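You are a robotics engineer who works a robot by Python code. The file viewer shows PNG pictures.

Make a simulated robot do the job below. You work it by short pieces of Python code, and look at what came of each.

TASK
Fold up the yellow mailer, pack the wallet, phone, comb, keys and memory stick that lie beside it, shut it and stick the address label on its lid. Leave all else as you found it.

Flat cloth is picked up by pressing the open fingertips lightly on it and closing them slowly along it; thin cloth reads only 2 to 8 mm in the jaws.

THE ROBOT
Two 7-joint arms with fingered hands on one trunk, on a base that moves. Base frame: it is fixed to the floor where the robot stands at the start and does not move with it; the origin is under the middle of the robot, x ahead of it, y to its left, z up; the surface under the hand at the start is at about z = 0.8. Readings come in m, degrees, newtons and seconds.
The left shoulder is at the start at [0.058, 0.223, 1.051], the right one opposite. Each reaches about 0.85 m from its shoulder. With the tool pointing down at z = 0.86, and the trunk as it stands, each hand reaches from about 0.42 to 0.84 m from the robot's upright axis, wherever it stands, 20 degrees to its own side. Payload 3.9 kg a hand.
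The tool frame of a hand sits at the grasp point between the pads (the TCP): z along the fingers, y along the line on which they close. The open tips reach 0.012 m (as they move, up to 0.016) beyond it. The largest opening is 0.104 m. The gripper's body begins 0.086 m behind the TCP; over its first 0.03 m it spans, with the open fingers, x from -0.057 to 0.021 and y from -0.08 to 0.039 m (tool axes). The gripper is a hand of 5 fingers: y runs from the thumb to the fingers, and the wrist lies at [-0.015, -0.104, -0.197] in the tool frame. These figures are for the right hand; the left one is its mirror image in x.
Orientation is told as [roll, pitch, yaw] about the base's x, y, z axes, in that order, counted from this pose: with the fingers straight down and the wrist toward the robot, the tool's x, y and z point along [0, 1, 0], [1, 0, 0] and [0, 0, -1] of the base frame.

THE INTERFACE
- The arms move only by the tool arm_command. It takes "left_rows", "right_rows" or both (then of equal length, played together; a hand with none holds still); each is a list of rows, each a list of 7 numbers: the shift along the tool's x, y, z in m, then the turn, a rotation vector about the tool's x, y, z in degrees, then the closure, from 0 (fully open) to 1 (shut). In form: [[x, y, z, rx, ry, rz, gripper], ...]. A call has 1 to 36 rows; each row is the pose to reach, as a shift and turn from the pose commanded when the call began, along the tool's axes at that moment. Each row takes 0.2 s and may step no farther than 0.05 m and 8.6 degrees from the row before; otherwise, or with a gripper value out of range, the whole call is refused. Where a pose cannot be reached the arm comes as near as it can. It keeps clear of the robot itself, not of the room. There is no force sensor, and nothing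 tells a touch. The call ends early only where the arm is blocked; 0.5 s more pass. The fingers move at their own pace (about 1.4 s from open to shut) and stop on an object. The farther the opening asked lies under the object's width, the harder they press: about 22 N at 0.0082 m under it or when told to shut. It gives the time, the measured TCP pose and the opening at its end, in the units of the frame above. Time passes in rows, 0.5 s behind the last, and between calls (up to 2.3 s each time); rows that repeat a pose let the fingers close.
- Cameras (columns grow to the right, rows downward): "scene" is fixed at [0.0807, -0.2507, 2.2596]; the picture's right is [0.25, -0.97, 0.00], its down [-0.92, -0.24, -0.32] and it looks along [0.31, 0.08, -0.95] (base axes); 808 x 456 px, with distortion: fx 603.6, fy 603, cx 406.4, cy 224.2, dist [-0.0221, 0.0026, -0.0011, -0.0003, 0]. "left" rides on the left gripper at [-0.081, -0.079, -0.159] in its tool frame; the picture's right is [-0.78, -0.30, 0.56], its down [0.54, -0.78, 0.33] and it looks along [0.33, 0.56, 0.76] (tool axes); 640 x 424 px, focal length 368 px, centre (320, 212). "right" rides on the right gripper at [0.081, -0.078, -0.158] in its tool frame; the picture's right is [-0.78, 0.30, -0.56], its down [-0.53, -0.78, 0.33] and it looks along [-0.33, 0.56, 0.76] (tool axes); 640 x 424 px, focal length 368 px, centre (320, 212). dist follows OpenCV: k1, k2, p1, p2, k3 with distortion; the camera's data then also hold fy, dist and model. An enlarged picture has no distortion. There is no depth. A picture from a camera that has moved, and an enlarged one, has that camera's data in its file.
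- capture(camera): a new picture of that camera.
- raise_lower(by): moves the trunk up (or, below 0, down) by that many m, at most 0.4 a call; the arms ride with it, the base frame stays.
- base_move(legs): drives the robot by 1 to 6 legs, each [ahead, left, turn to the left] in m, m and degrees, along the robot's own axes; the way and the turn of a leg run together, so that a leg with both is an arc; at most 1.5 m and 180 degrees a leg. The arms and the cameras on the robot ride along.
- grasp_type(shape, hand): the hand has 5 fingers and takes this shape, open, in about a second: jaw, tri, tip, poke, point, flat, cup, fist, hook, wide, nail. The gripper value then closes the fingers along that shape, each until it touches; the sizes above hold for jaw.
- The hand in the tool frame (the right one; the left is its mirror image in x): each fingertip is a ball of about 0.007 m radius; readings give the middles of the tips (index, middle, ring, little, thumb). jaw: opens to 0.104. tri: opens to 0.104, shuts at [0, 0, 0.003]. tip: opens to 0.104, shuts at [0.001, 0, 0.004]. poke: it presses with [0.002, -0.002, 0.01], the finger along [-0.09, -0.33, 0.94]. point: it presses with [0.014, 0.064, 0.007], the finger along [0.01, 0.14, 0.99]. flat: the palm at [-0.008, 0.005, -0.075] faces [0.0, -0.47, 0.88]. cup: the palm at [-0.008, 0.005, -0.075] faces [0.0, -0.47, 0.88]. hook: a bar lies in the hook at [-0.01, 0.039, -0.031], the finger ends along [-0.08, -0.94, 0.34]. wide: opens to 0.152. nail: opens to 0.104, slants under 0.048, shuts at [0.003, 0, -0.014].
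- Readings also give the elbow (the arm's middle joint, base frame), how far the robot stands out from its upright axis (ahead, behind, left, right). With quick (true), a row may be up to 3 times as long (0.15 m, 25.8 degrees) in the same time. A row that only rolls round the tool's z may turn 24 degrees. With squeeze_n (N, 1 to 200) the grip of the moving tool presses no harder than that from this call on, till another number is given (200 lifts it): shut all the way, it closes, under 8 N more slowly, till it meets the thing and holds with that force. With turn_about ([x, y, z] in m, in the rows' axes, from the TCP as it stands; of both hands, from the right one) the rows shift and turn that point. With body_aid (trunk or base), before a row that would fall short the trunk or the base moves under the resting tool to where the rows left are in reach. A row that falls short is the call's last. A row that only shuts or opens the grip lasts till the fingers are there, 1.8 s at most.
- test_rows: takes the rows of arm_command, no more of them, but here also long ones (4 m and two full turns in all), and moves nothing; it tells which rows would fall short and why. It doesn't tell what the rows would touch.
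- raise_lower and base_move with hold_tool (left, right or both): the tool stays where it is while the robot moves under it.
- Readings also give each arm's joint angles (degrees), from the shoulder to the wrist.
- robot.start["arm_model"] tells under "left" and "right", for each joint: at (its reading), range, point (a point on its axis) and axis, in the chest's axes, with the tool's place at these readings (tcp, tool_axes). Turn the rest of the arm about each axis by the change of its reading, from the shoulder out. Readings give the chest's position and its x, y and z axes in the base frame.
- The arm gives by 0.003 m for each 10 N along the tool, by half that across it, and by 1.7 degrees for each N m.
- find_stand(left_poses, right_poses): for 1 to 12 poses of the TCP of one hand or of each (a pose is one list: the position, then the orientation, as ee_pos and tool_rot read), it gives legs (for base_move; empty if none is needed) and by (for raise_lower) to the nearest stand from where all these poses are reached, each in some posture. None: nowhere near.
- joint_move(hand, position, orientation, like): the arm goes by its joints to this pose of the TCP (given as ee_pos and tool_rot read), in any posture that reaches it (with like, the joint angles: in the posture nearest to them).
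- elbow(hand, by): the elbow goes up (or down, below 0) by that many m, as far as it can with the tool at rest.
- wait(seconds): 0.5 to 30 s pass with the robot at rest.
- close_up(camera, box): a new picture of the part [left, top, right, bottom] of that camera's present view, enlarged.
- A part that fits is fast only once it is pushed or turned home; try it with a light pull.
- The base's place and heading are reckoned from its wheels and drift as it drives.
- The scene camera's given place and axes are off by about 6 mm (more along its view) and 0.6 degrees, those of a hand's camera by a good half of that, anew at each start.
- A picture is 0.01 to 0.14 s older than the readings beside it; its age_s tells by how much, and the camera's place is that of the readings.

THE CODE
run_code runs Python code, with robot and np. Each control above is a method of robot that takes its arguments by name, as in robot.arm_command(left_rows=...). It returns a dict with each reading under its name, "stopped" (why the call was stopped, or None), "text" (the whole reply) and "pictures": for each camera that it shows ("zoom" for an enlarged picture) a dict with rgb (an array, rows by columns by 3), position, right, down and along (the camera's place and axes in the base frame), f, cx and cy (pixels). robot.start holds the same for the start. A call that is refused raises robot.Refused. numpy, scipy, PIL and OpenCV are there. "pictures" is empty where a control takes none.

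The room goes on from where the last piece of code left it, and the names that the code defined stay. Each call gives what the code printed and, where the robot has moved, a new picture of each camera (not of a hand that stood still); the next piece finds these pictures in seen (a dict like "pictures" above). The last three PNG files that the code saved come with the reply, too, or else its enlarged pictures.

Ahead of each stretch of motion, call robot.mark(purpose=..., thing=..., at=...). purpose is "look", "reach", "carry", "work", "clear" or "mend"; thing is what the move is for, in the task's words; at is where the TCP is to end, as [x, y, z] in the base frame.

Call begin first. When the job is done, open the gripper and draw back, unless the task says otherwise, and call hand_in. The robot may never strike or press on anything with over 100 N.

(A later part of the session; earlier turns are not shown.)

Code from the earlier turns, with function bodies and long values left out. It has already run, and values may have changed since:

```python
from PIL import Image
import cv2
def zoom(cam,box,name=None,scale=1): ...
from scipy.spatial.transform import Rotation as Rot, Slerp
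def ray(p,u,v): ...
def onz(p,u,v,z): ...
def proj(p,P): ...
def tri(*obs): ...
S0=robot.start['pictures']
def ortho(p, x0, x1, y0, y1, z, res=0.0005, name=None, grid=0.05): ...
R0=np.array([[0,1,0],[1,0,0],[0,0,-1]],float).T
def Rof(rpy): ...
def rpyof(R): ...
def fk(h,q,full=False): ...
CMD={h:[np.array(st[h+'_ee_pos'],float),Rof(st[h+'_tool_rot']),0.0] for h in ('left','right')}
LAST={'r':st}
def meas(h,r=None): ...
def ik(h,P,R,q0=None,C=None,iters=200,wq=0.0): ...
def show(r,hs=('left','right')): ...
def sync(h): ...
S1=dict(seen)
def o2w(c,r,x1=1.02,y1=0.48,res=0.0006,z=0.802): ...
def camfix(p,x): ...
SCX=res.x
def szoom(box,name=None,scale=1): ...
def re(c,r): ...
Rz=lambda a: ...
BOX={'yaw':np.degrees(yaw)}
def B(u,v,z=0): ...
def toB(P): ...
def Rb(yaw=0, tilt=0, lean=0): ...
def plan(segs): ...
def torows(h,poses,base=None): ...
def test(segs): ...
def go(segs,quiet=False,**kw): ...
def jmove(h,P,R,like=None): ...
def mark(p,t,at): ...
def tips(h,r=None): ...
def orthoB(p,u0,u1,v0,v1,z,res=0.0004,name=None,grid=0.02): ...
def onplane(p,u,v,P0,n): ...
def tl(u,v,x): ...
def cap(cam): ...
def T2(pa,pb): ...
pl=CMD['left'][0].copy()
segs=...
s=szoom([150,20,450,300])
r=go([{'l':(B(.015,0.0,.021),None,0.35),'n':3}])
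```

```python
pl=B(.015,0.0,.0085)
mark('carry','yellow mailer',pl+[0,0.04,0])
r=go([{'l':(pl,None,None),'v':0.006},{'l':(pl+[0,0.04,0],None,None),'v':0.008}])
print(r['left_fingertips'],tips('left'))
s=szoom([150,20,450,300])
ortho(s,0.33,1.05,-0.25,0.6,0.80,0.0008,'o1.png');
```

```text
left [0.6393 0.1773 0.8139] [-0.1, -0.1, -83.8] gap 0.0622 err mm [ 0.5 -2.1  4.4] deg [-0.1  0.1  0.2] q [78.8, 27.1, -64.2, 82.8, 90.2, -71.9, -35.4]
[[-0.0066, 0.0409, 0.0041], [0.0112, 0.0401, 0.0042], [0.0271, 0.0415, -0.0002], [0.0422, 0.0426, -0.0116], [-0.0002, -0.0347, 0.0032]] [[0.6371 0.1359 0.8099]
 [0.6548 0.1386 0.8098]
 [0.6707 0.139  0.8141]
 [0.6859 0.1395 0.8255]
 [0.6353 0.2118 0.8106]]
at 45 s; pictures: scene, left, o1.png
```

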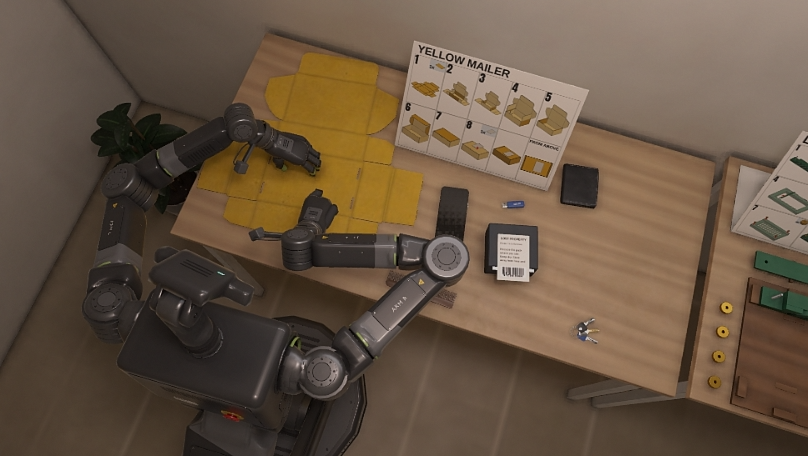

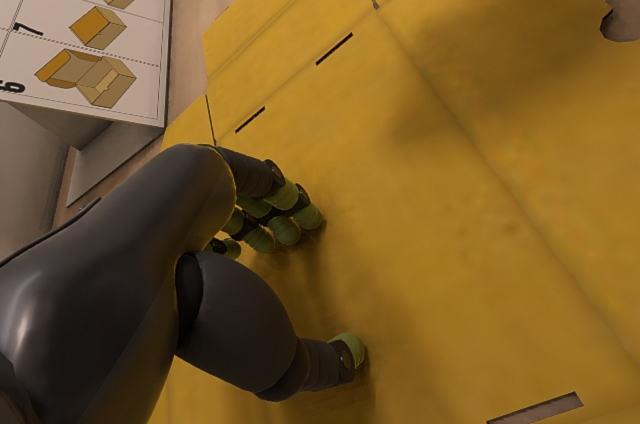

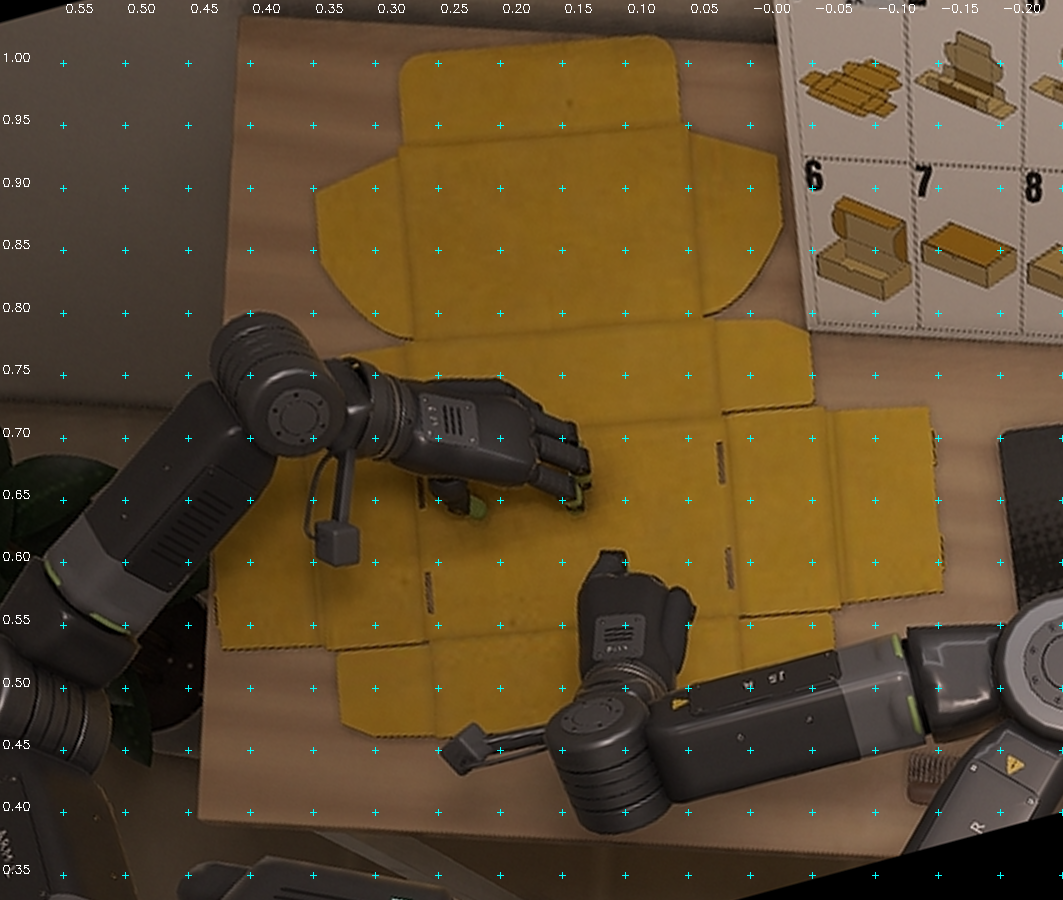

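```python
def tcp_for(h,tip_tool,Pw,R): return np.array(Pw)-R@np.array(tip_tool)
Rl=Rb(-88,-4)
P0=tcp_for('left',[0.003,0.0585,0.0035],B(.055,0.0,.0075),Rl)
mark('mend','yellow mailer',P0+[0,0.04,-0.003])
r=go([{'l':(CMD['left'][0]+[0,0,0.012],None,0.2),'n':1},{'l':(P0+[0,0,0.008],Rl,0.0),'n':3},{'l':(P0+[0,0,-0.003],None,None),'v':0.004},{'l':(P0+[0,0.04,-0.003],None,None),'v':0.008}])
print(r['left_fingertips'],tips('left'))
s=szoom([150,20,450,300])
ortho(s,0.33,1.05,-0.25,0.6,0.80,0.0008,'o1.png');
```

```text
left [0.6692 0.2373 0.8178] [0.3, 3.1, -83.9] gap 0.0956 err mm [-0.3 -2.4  4.7] deg [-0.9 -0.4 -0.1] q [81.2, 29.5, -63.9, 75.2, 93.0, -76.6, -44.2]
[[-0.0061, 0.058, 0.0029], [0.0117, 0.0583, 0.0041], [0.0284, 0.0601, -0.0001], [0.0419, 0.0547, -0.0177], [-0.0004, -0.0592, 0.0022]] [[0.6693 0.1792 0.8117]
 [0.687  0.1809 0.8106]
 [0.7038 0.1806 0.8148]
 [0.7167 0.1865 0.8327]
 [0.6625 0.2962 0.8188]]
at 48 s; pictures: scene, left, o1.png
```

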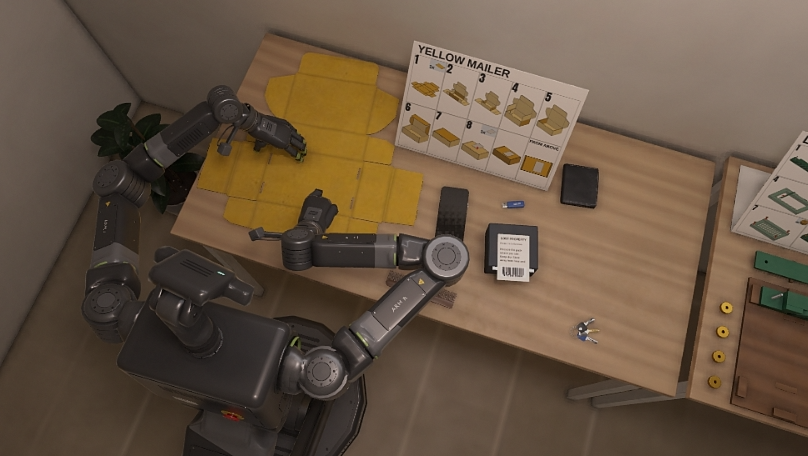

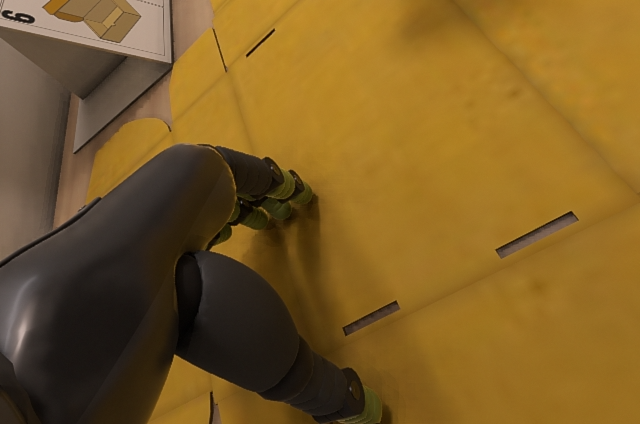

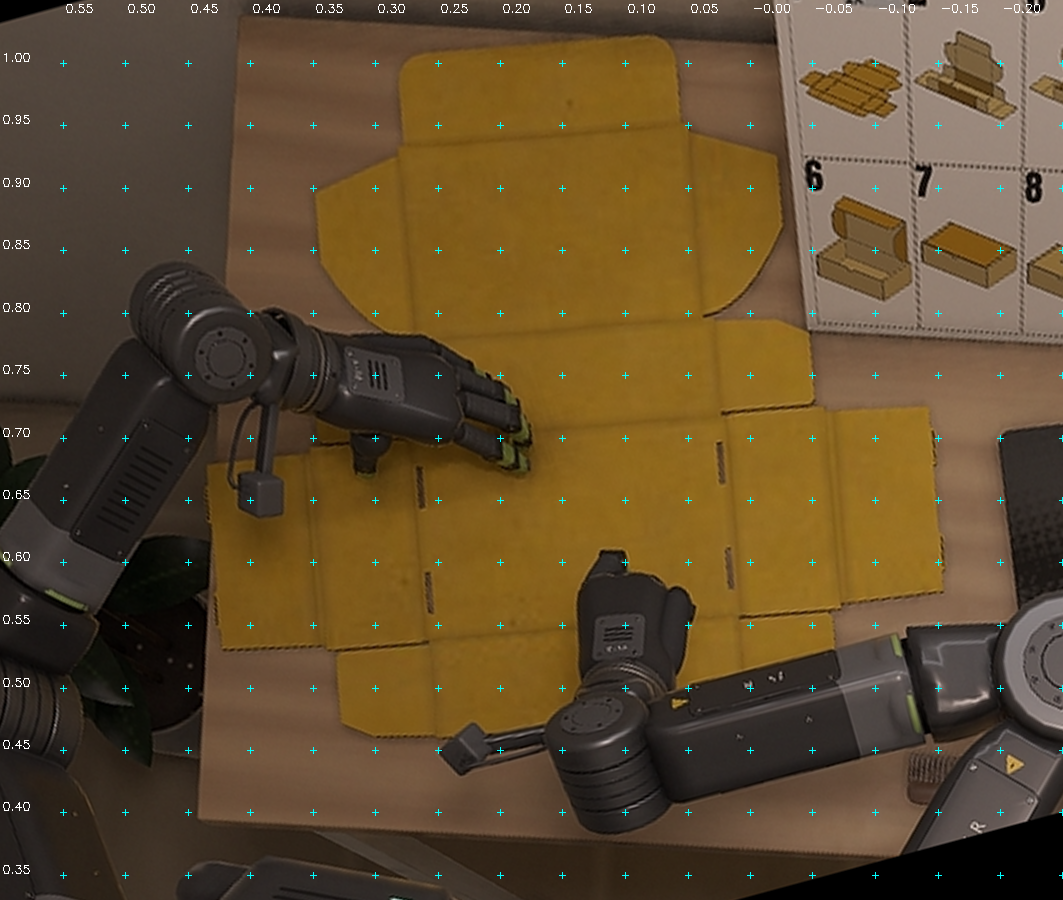

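```python
Rr=Rb(90,4)
TH47=np.array([0,-0.0345,-0.0103])
def ball(u,v,z,R,tip): return B(u,v,z)-R@np.array(tip)
P1=ball(.066,-.301,.0072,Rr,TH47); print(toB(P1))
segs=[{'l':(CMD['left'][0]+[0,0,0.03],None,None),'n':1},{'l':(np.array([0.55,0.32,0.90]),Rb(-90,10),0),'r':(P1+[0,0,0.035],Rr,0.47)},{'r':(P1+[0,0,0.006],None,None),'v':0.015}]
test(segs)
mark('reach','yellow mailer',P1)
r=go(segs)
print(toB(tips('right')[4]))
orthoB(cap('right'),-0.12,0.2,-0.4,-0.05,0.0005,0.0004,'o1.png');
```

```text
[ 0.066  -0.2659 -0.0007]
14 rows: every row is in reach
left fingertips at the last pose, as now bent (base frame): [[0.548, 0.262, 0.909], [0.565, 0.262, 0.908], [0.582, 0.263, 0.912], [0.595, 0.273, 0.928], [0.546, 0.378, 0.889]]
right fingertips at the last pose, as now bent (base frame): [[0.706, -0.094, 0.822], [0.718, -0.129, 0.853], [0.734, -0.131, 0.861], [0.747, -0.132, 0.868], [0.71, -0.153, 0.819]]
left [0.551  0.3191 0.8995] [-0.1, -10.0, -85.9] gap 0.0958 err mm [ 1.  -0.9 -0.5] deg [-0.   0.1 -0.1] q [72.8, 57.0, -49.4, 105.1, 112.1, -75.3, -42.8]
right [ 0.7098 -0.1224  0.8067] [-0.1, -4.1, 94.2] gap 0.0544 err mm [ 0.9 -0.3  0.4] deg [ 0.1 -0.1  0. ] q [90.7, 33.7, -79.3, 39.8, 122.1, -87.5, -90.6]
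[ 0.0668 -0.3015  0.0128]
at 53 s; pictures: scene, right, left, o1.png
```

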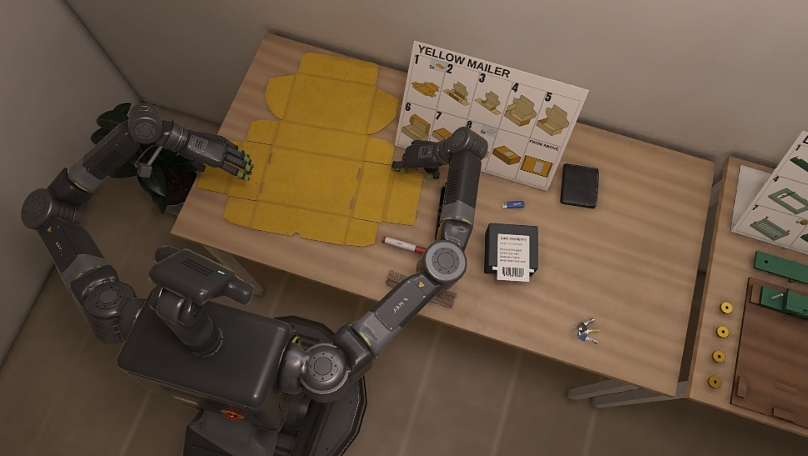

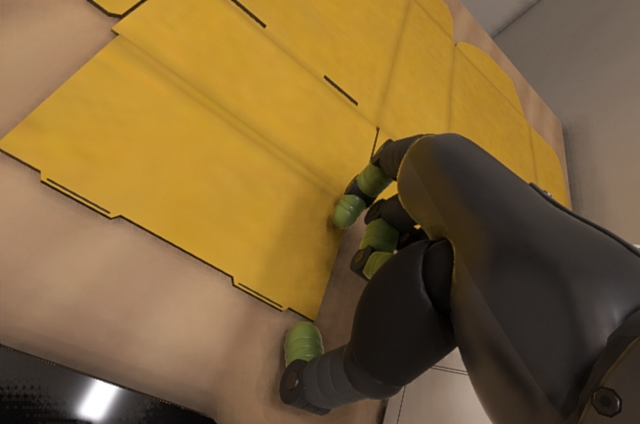

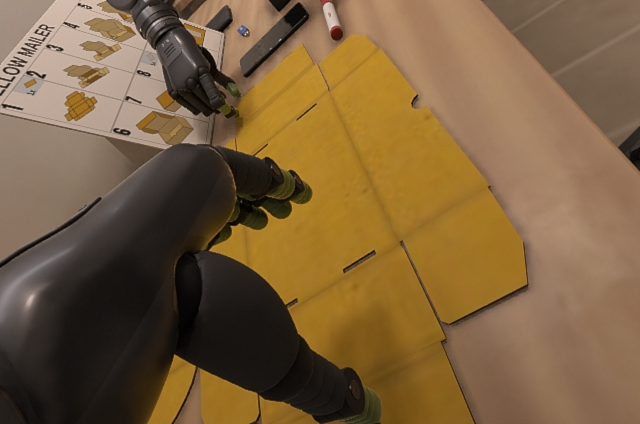

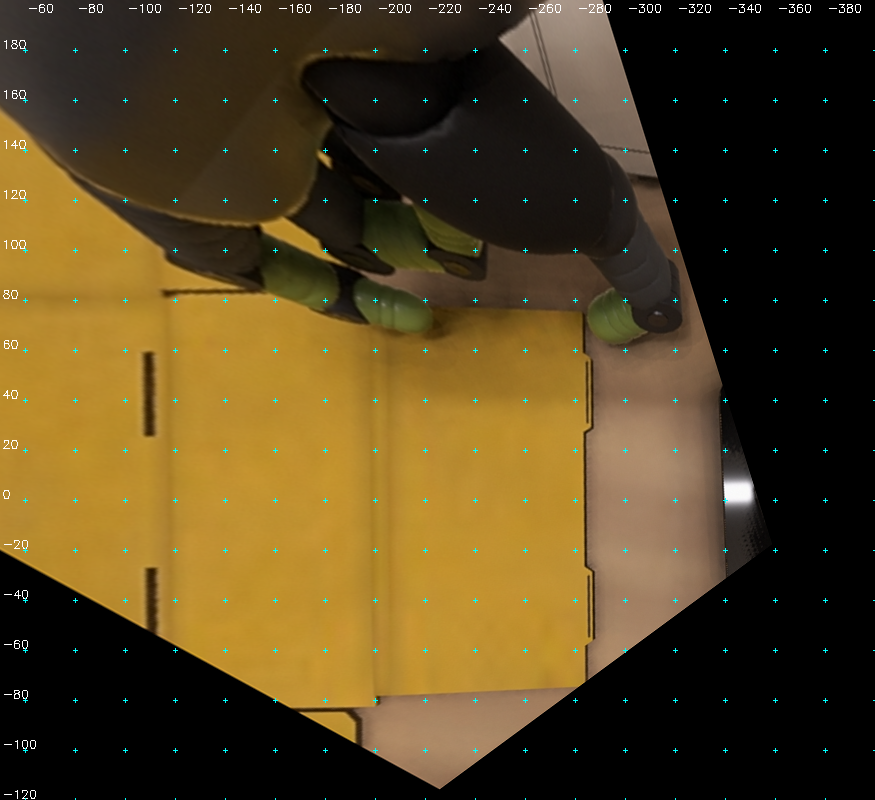

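```python
P1=ball(.064,-.301,.0068,Rr,TH47)
P2=P1+[0,0.075,0]
mark('carry','yellow mailer',P2)
r=go([{'r':(P1,None,None),'v':0.006},{'r':(P1+[0,0.012,0],None,None),'v':0.006},{'r':(P2,None,None),'v':0.013}])
s=szoom([130,20,430,300])
ortho(s,0.33,1.05,-0.25,0.6,0.80,0.0008,'o1.png');
```

```text
right [ 0.7067 -0.0458  0.8014] [-0.2, -3.9, 94.0] gap 0.0549 err mm [-0.2  1.4  1.5] deg [-0.1 -0.2 -0.2] q [91.2, 31.4, -83.3, 49.8, 123.3, -78.7, -81.5]
at 56 s; pictures: scene, right, o1.png
```

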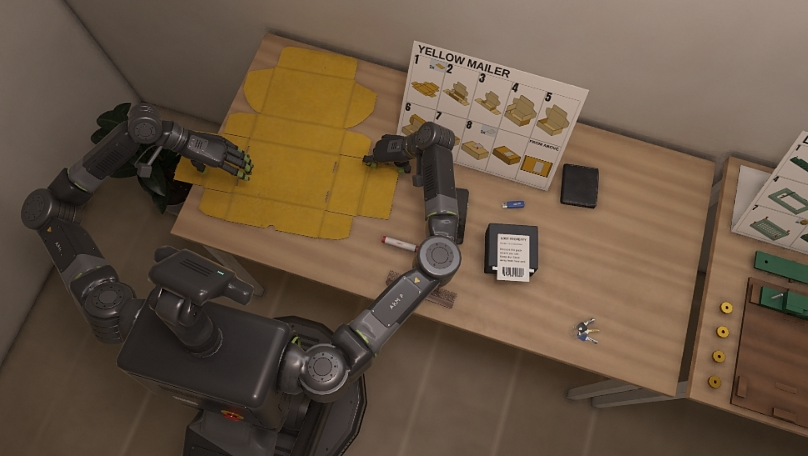

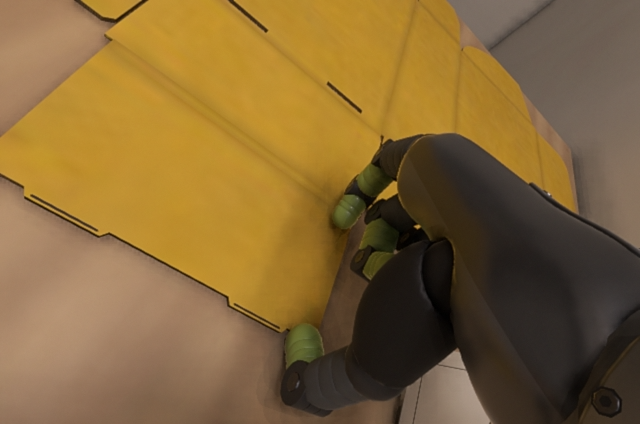

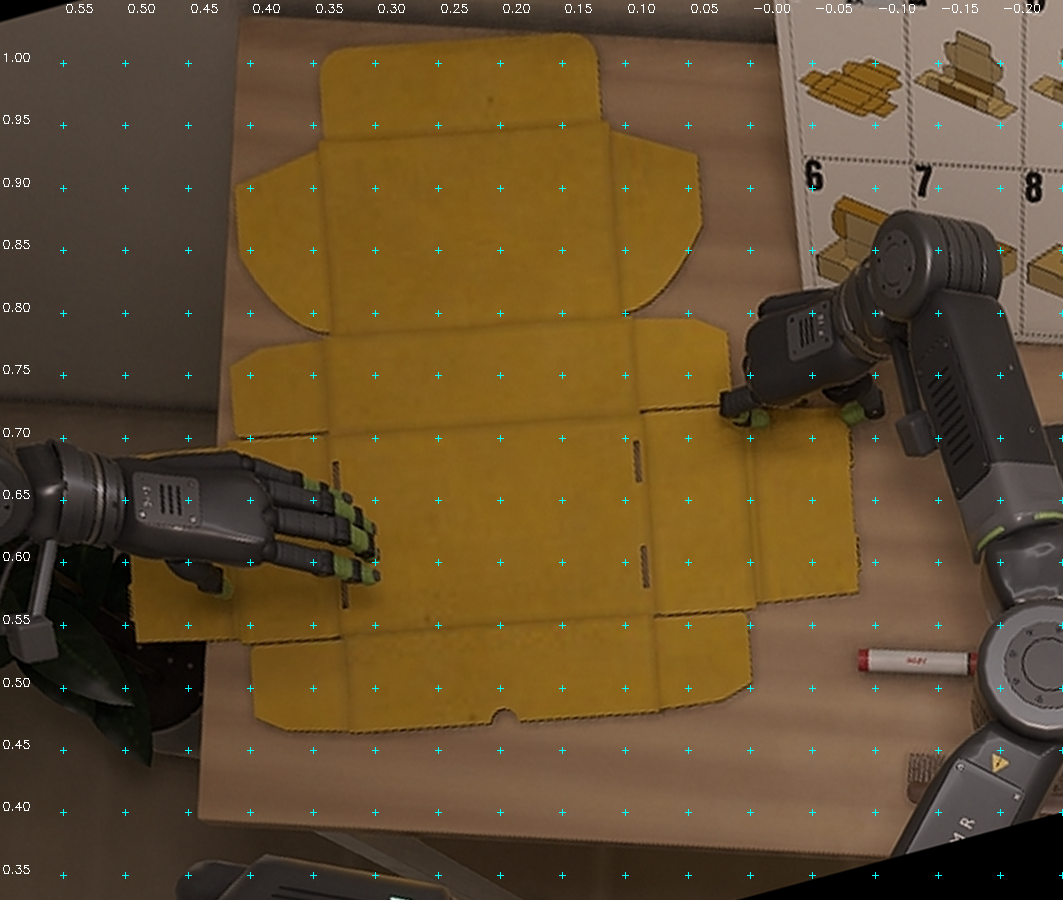

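```python
P3=P2+[-0.003,0.061,0]
mark('carry','yellow mailer',P3)
r=go([{'r':(P3,None,None),'v':0.013}])
s=szoom([110,20,410,300])
ortho(s,0.33,1.05,-0.15,0.7,0.80,0.0008,'o1.png')
L4=cap('left'); Image.fromarray(L4['rgb']).resize((1280,848)).save('c1.png')
```

```text
right [0.7038 0.0156 0.8022] [-0.1, -3.9, 94.0] gap 0.0549 err mm [-0.1  1.8  2.3] deg [-0.1 -0.1 -0.2] q [90.6, 27.5, -82.6, 54.1, 120.7, -74.2, -74.6]
at 58 s; pictures: scene, right, o1.png, c1.png
```

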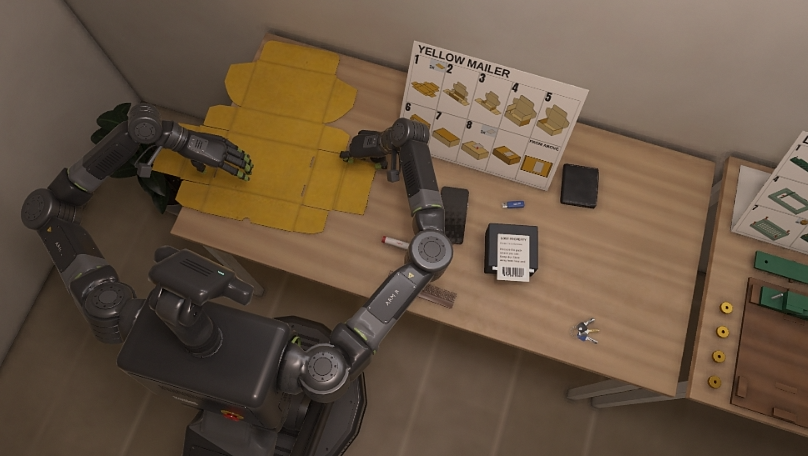

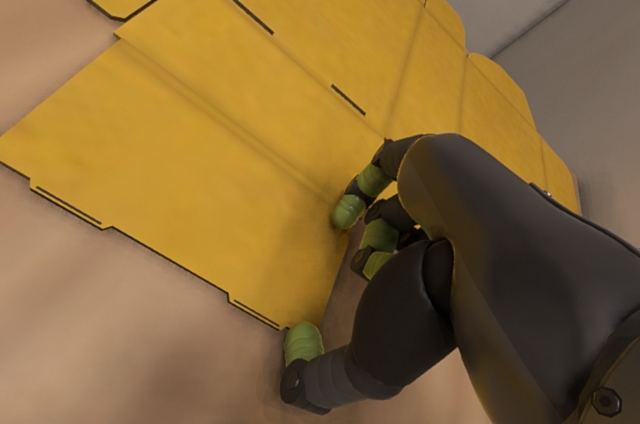

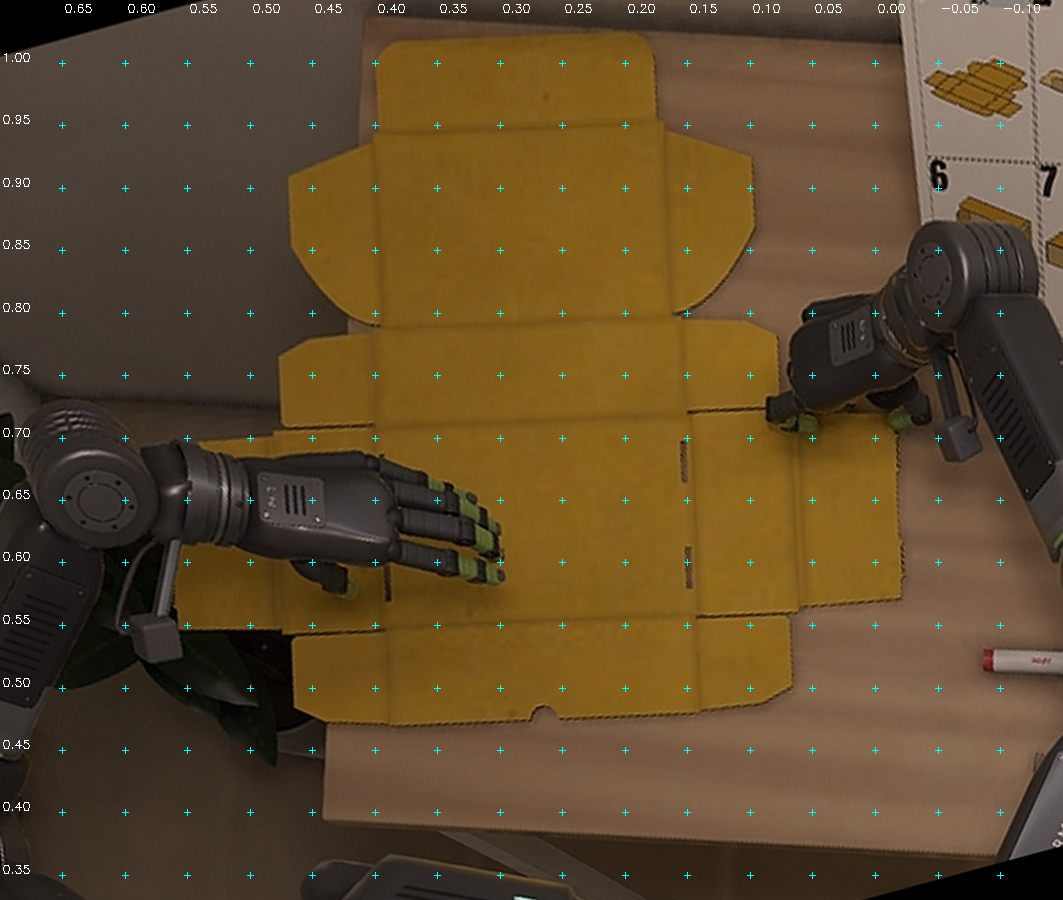

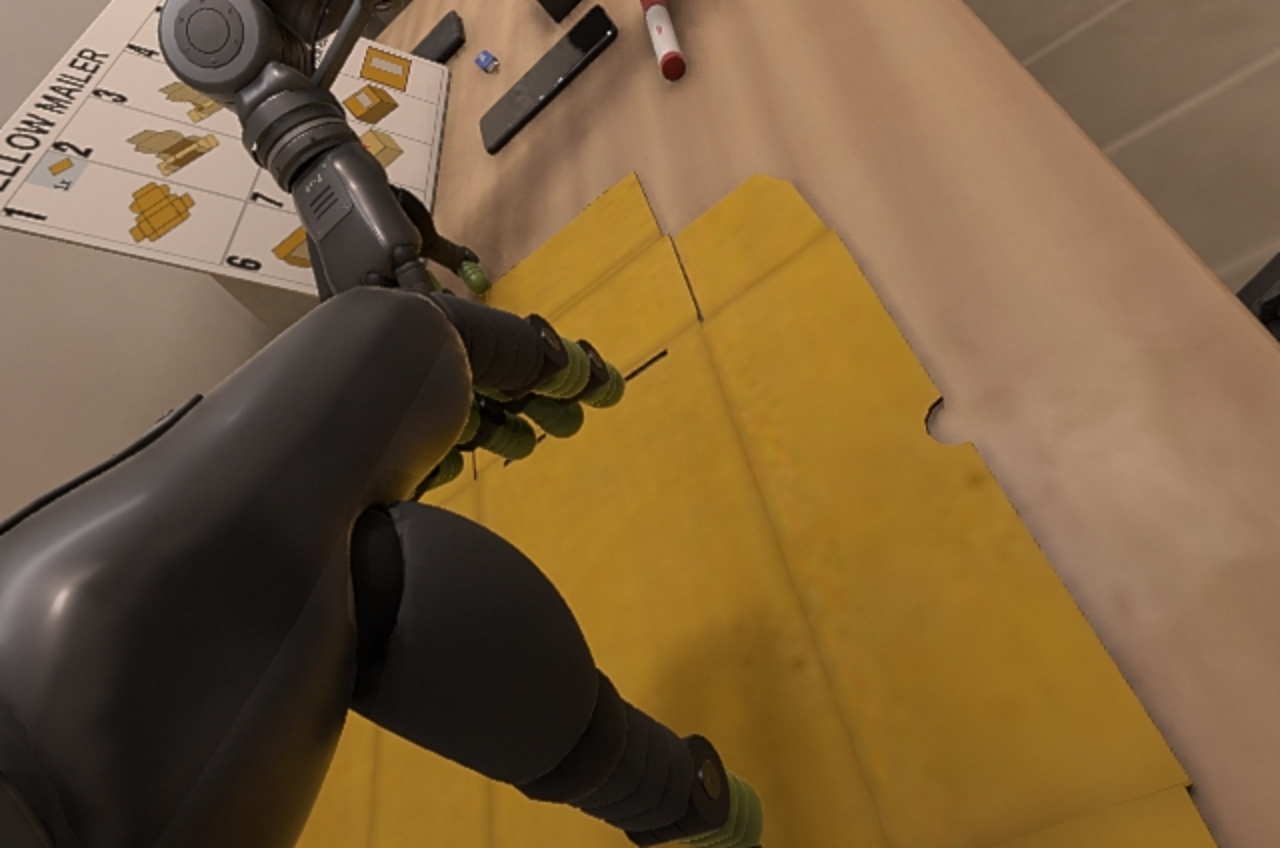

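```python
BOX={'yaw':2.5,'c':np.array([0.630,0.2735,0.801])}
im=cv2.resize(S0['scene']['rgb'][80:240,70:240],None,fx=5,fy=5,interpolation=cv2.INTER_CUBIC)
im=np.clip(im.astype(float)*2.2,0,255).astype(np.uint8)
for (u,v),col in (((178,374),(255,0,0)),((205,372),(0,255,255))):
    for z in (0.3,0.4,0.5,0.6,0.7,0.8):
        X=onz(S1['left'],u,v,z); q=proj(camfix(S0['scene'],SCX),X)[0]
        pt=(int((q[0]-70)*5),int((q[1]-80)*5)); cv2.circle(im,pt,3,col,-1); cv2.putText(im,str(z),pt,cv2.FONT_HERSHEY_SIMPLEX,0.5,col,1)
Image.fromarray(im).save('c1.png')
im=cv2.resize(S1['left']['rgb'][350:424,140:260],None,fx=7,fy=7,interpolation=cv2.INTER_CUBIC)
Image.fromarray(np.clip(im.astype(float)*2.5,0,255).astype(np.uint8)).save('c2.png')
r=LAST['r']; C=(np.array(r['chest position'])+[0.02,0.13,0],np.array(r['chest axes']).T)
def RL(yaw=-90,tilt=0,lean=0):
    # lean: about the box's v axis; >0 puts the top of the hand toward the robot
    return Rz(BOX['yaw'])@Rot.from_euler('y',-lean,degrees=True).as_matrix()@Rz(yaw)@Rot.from_euler('y',-tilt,degrees=True).as_matrix()@R0
for P,R in ((B(-.122,.16,.01),RL(-90,35)),(B(-.122,.12,.06),RL(-90,5)),(B(-.02,.12,.045),RL(-90,0)),(B(.125,.17,.01),RL(-90,35,20)),(B(.125,.12,.06),RL(-90,0,20)),(B(0,.26,.01),RL(-90,35))):
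    q,e,p=ik('left',P,R,C=C); print(q.round(),round(e,4),p[3],p[5])
for P,R in ((B(0,-.035,0),RL(65)),(B(0,-.26,0),RL(90,10)),(B(0,0.08,0),RL(65))):
    q,e,p=ik('right',P,R,C=C); print(q.round(),round(e,4),p[3],p[5])
```

```text
[ 38.  66. -41. 112. 135. -53. -78.] 0.0 [0.253  0.7911 0.9298] [0.5075 0.6273 0.9126]
[ 71.  55. -56. 122. 100. -69. -27.] 0.0 [0.355  0.7543 0.9626] [0.5126 0.51   1.0484]
[ 77.  43. -59.  98.  98. -77. -38.] 0.0 [0.4093 0.7046 0.9618] [0.6152 0.4976 1.0433]
[  66.   33.  -41.   52.  123.  -77. -103.] 0.0 [0.4155 0.6627 0.9072] [0.7182 0.6465 0.9116]
[ 82.  33. -58.  76.  88. -69. -59.] 0.0 [0.4455 0.6588 0.972 ] [0.6918 0.501  1.0515]
[ 54.  55. -41.  73. 135. -81. -86.] 0.0 [0.3228 0.7554 0.9164] [0.625  0.7326 0.9126]
[ 98.  34. -98.  97.  92. -45.  -7.] 0.0 [ 0.4492 -0.1195  1.0433] [0.6054 0.1363 0.9983]
[ 84.  54. -78.  74. 128. -75. -81.] 0.0 [ 0.3707 -0.2025  0.999 ] [ 0.6623 -0.1226  0.9771]
[ 101.   16. -101.   89.   88.  -42.    6.] 0.0 [ 0.4882 -0.0245  1.0555] [0.6004 0.2512 0.9983]
at 58 s; pictures: c1.png, c2.png
```

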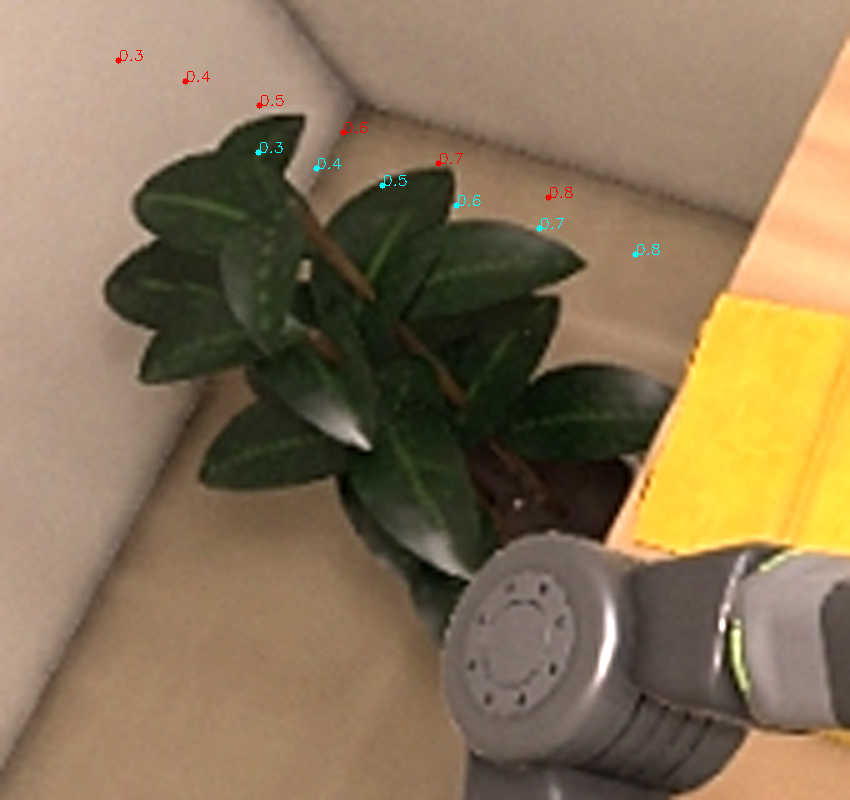

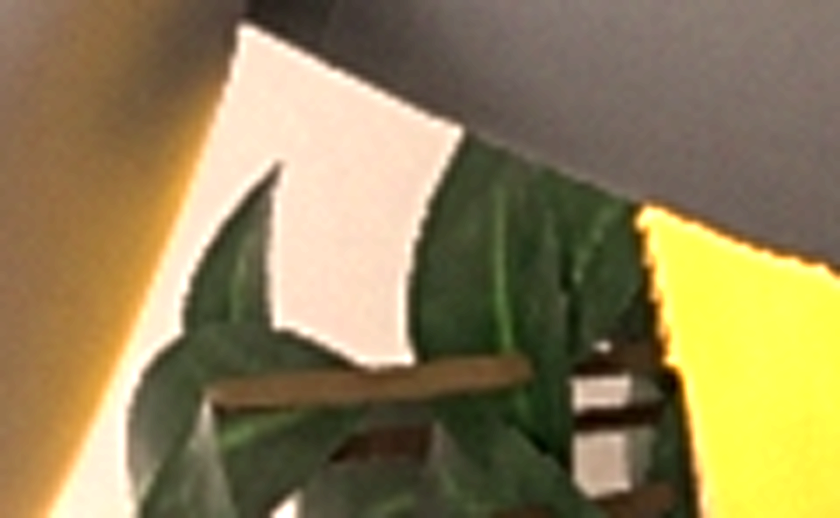

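```python
sh=np.array([0.02,0.13,0])
mark('reach','yellow mailer',B(-.005,-.035,.04))
r=go([{'r':(CMD['right'][0]+[0,-0.004,0.02],None,None),'n':1},{'r':(B(-.005,-.035,.04)-sh,RL(65),0.6),'l':(B(-.122,.195,.07)-sh,RL(-90,35),0.4)}])
b0=np.array(r['robot x, y, heading'])
def after_base(r,b0,hs=('left','right')):
    b1=np.array(r['robot x, y, heading']); Rd=Rz(b1[2]-b0[2])
    for h in hs:
        CMD[h][0]=np.r_[b1[:2],0]+Rd@(CMD[h][0]-np.r_[b0[:2],0]); CMD[h][1]=Rd@CMD[h][1]
    show(r); print(b1,r['chest position'])
r=robot.base_move(legs=[[0.02,0.13,0]]); after_base(r,b0)
print(r['left_fingertips'])
orthoB(cap('left'),-0.2,0.12,-0.1,0.32,0.001,0.0004,'o1.png');
orthoB(cap('right'),-0.2,0.3,-0.2,0.32,0.001,0.0005,'o2.png');
```

```text
left [0.4803 0.3321 0.8721] [0.0, -35.3, -87.6] gap 0.0629 err mm [ 0.7 -0.9  1.1] deg [-0.3 -0.  -0.1] q [42.1, 74.2, -38.2, 113.0, 144.1, -57.5, -77.2]
right [0.6052 0.1098 0.8396] [-0.2, 0.0, 67.3] gap 0.0422 err mm [-1.3  1.5 -1.4] deg [-0.1 -0.2 -0.2] q [103.9, 35.0, -97.8, 99.5, 95.1, -47.2, -4.6]
left [0.4996 0.4623 0.87  ] [0.0, -35.3, -87.6] gap 0.0622 err mm [ 2.2 -0.3 -1. ] deg [-0.3 -0.   0.2] q [42.1, 74.2, -38.2, 112.9, 144.1, -57.6, -77.1]
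right [0.6261 0.242  0.8394] [0.1, 0.0, 67.3] gap 0.0423 err mm [ 2.9  4.8 -1.6] deg [0.  0.1 0.1] q [103.7, 34.8, -97.6, 99.2, 95.5, -47.2, -5.0]
[ 0.1077  0.2717 -0.4   ] [0.1318, 0.2729, 1.0555]
[[-0.0057, 0.0384, 0.0037], [0.0104, 0.0375, 0.0044], [0.0267, 0.0387, 0.0011], [0.0431, 0.0398, -0.0118], [0.0006, -0.0389, 0.0031]]
at 61 s; pictures: scene, right, left, o1.png, o2.png
```

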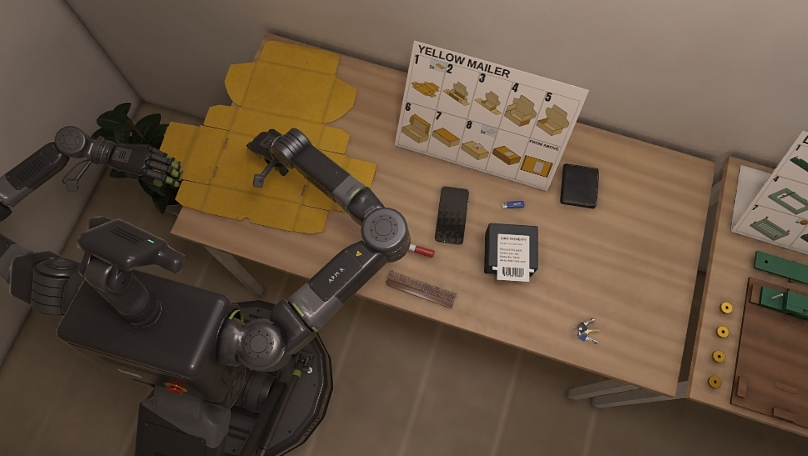

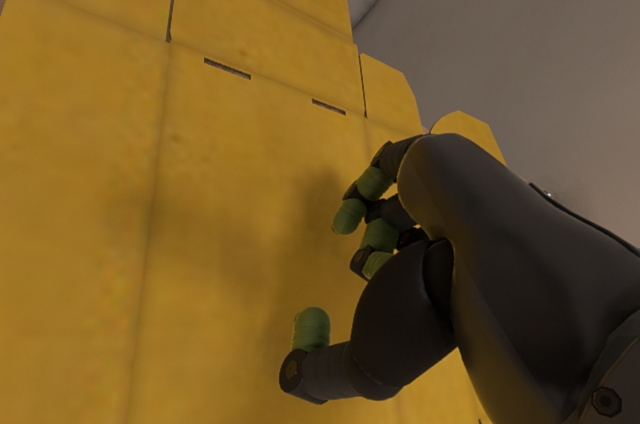

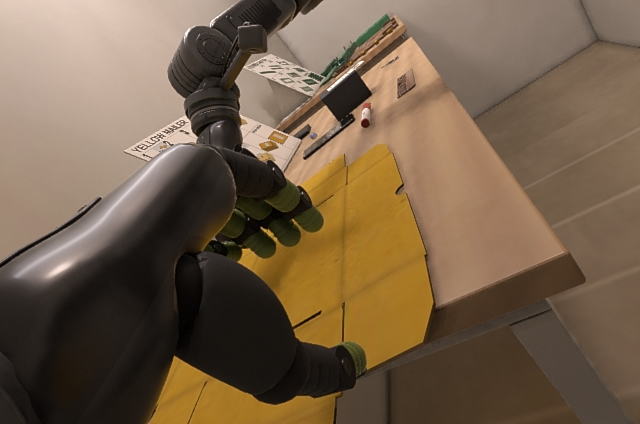

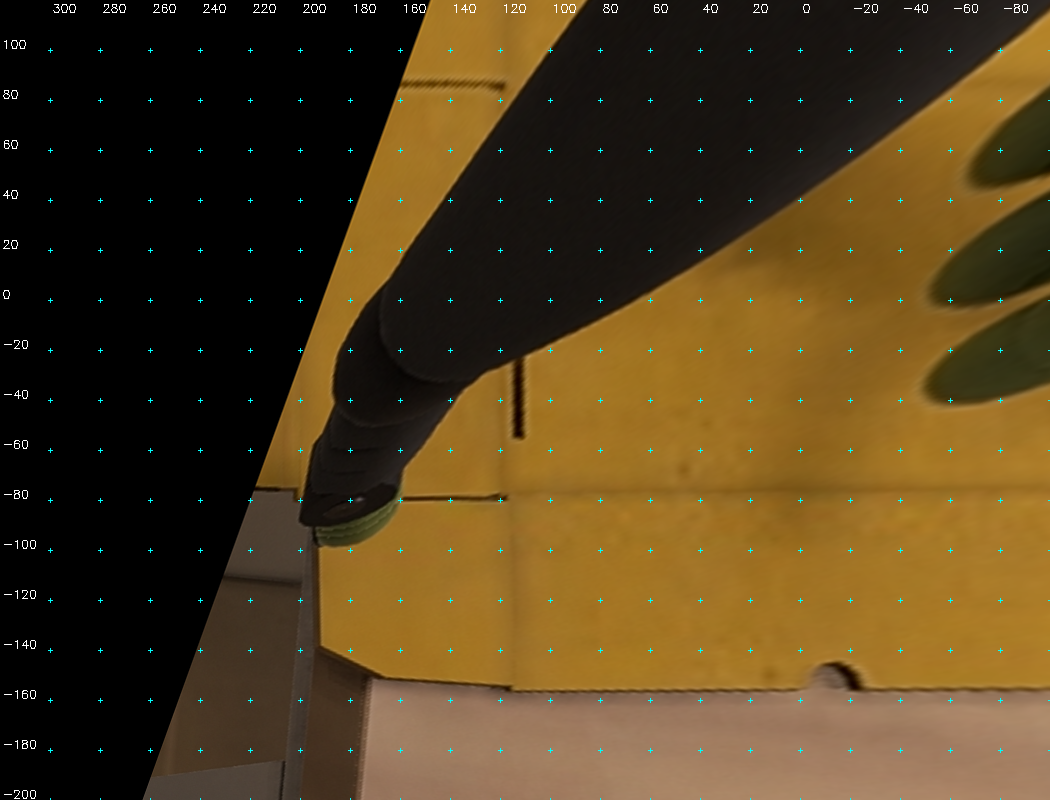

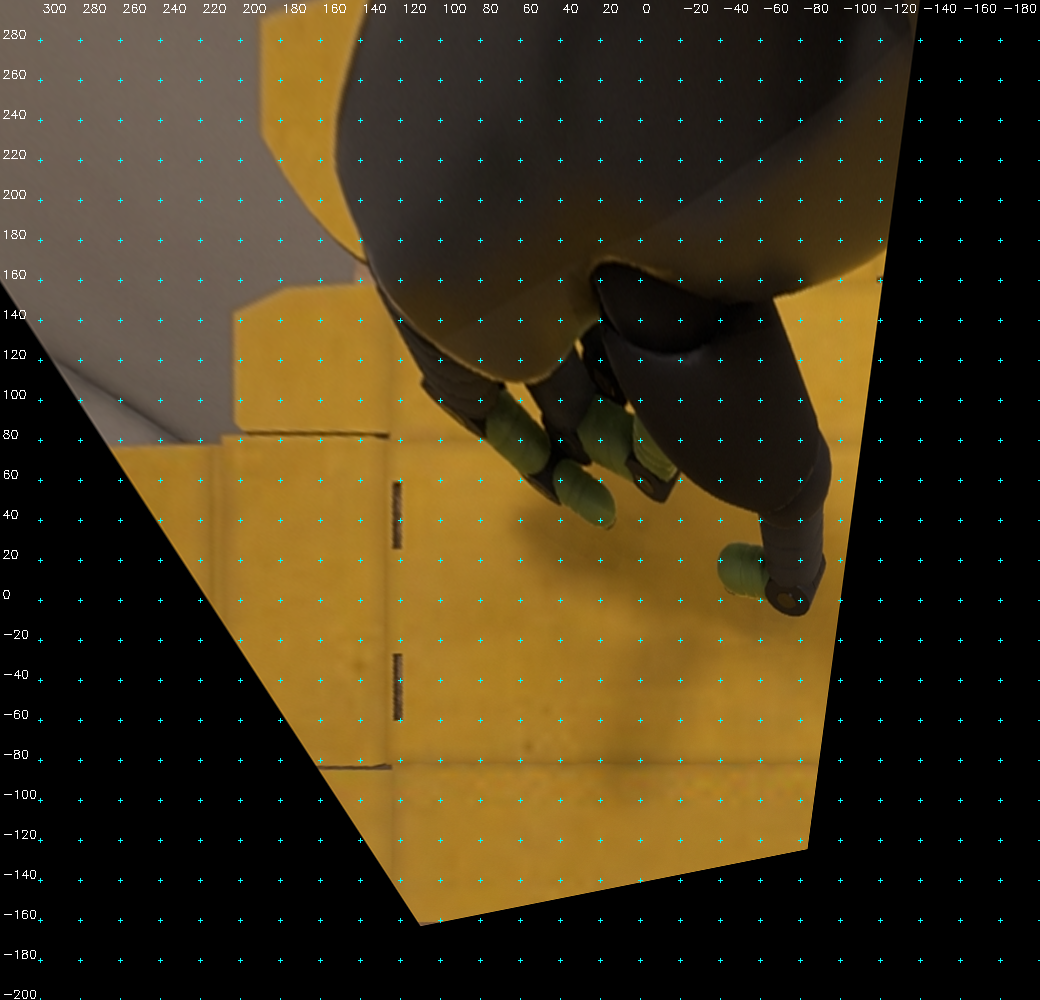

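```python
CMD['left'][0]=B(-.122,.195,.07)+[0.0001,0.0012,0]; CMD['left'][1]=RL(-90,35)
CMD['right'][0]=B(-.005,-.035,.04)+[0.0001,0.0012,0]; CMD['right'][1]=RL(65)
BOX['c']=B(-0.001,-0.002,0.002)
THJ=np.array([0,-0.0385,0.003])
Re=RL(-90,35)
mark('reach','yellow mailer',ball(-.122,.188,-.013,Re,THJ))
segs=[{'r':(B(-.005,-.035,.004),None,None),'l':(ball(-.122,.216,.012,Re,THJ),None,None),'v':0.015},
      {'r':(B(-.005,-.035,-.0115),None,None),'l':(ball(-.122,.214,-.015,Re,THJ),None,None),'v':0.009},
      {'l':(ball(-.122,.189,-.015,Re,THJ),None,None),'v':0.009}]
r=go(segs)
print(toB(tips('left')[4]))
a=zoom('left',[250,230,480,424],'c1.png',1.5)
```

```text
left [0.4993 0.4234 0.812 ] [0.0, -35.2, -87.6] gap 0.0629 err mm [-1.  -1.8 -0.5] deg [-0.2 -0.  -0.1] q [38.6, 66.5, -42.3, 112.3, 135.8, -52.3, -78.3]
right [0.6249 0.2391 0.7958] [-0.1, -0.5, 67.6] gap 0.0412 err mm [-0.7  2.8  4.3] deg [ 0.4 -0.3  0.1] q [98.8, 34.8, -99.0, 98.4, 91.2, -43.4, -5.6]
[-0.123   0.1885 -0.0158]
at 64 s; pictures: scene, right, left, c1.png
```

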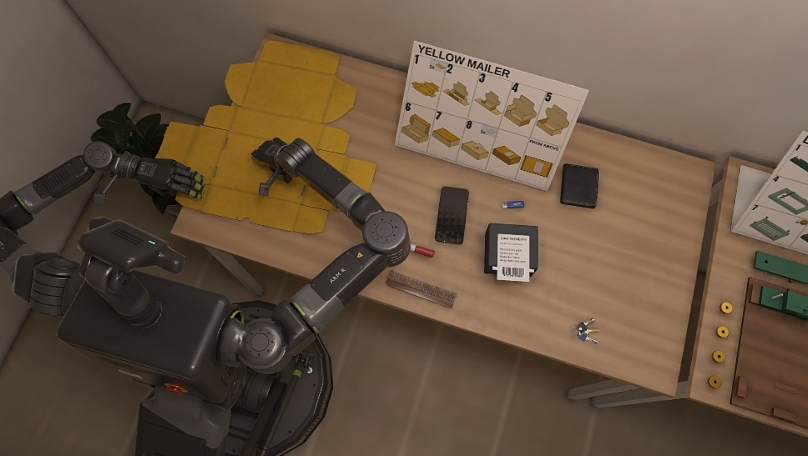

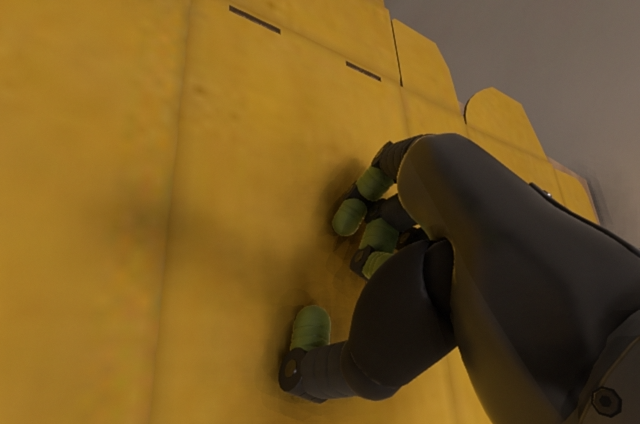

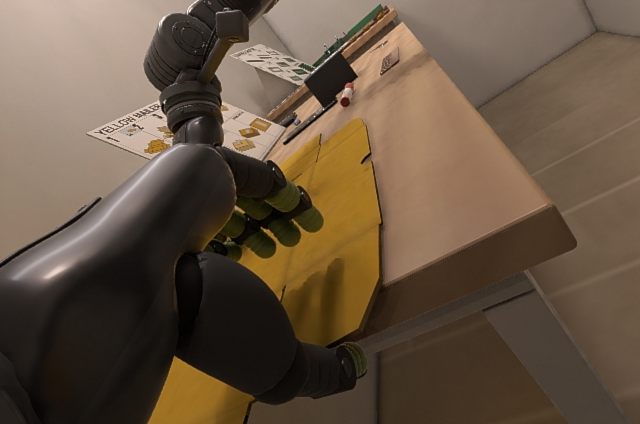

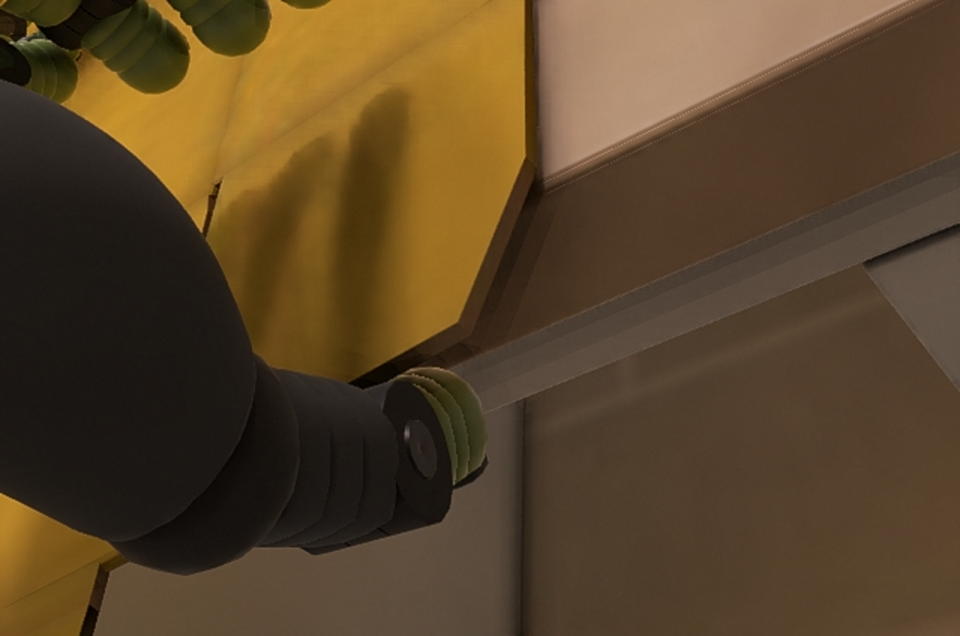

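```python
def arc_side(sgn,v0,r,n,g):  # ball centre on the outer side of a panel hinged along u at v0, raised by g deg
    g=np.radians(g); return sgn*(v0+r*np.cos(g)+n*np.sin(g)), r*np.sin(g)-n*np.cos(g)
segs=[]
for g in (0,10,20,30,40,50,60,70,80,90,100,110):
    v,z=arc_side(1,.1235,.064-0.004*min(g,60)/60,.010,g); R=RL(-90,35-25*min(g,90)/90)
    segs.append({'l':(ball(-.122,v,z,R,THJ),R,0.4)})
segs.append({'l':(B(-.123,.126,.062),RL(-90,5),0.4),'v':0.015})
mark('work','yellow mailer',B(-.123,.126,.062))
r=go(segs)
a=zoom('right',[200,0,480,130],'c1.png',1.5)
b=szoom([150,130,270,230],'c2.png',1.5)
```

```text
left [0.5011 0.3901 0.8665] [0.2, -5.4, -87.6] gap 0.0625 err mm [ 0.4 -1.9  1.5] deg [-0.4 -0.2 -0.1] q [73.0, 56.6, -57.4, 122.1, 102.0, -67.8, -28.2]
at 68 s; pictures: scene, left, c1.png, c2.png
```

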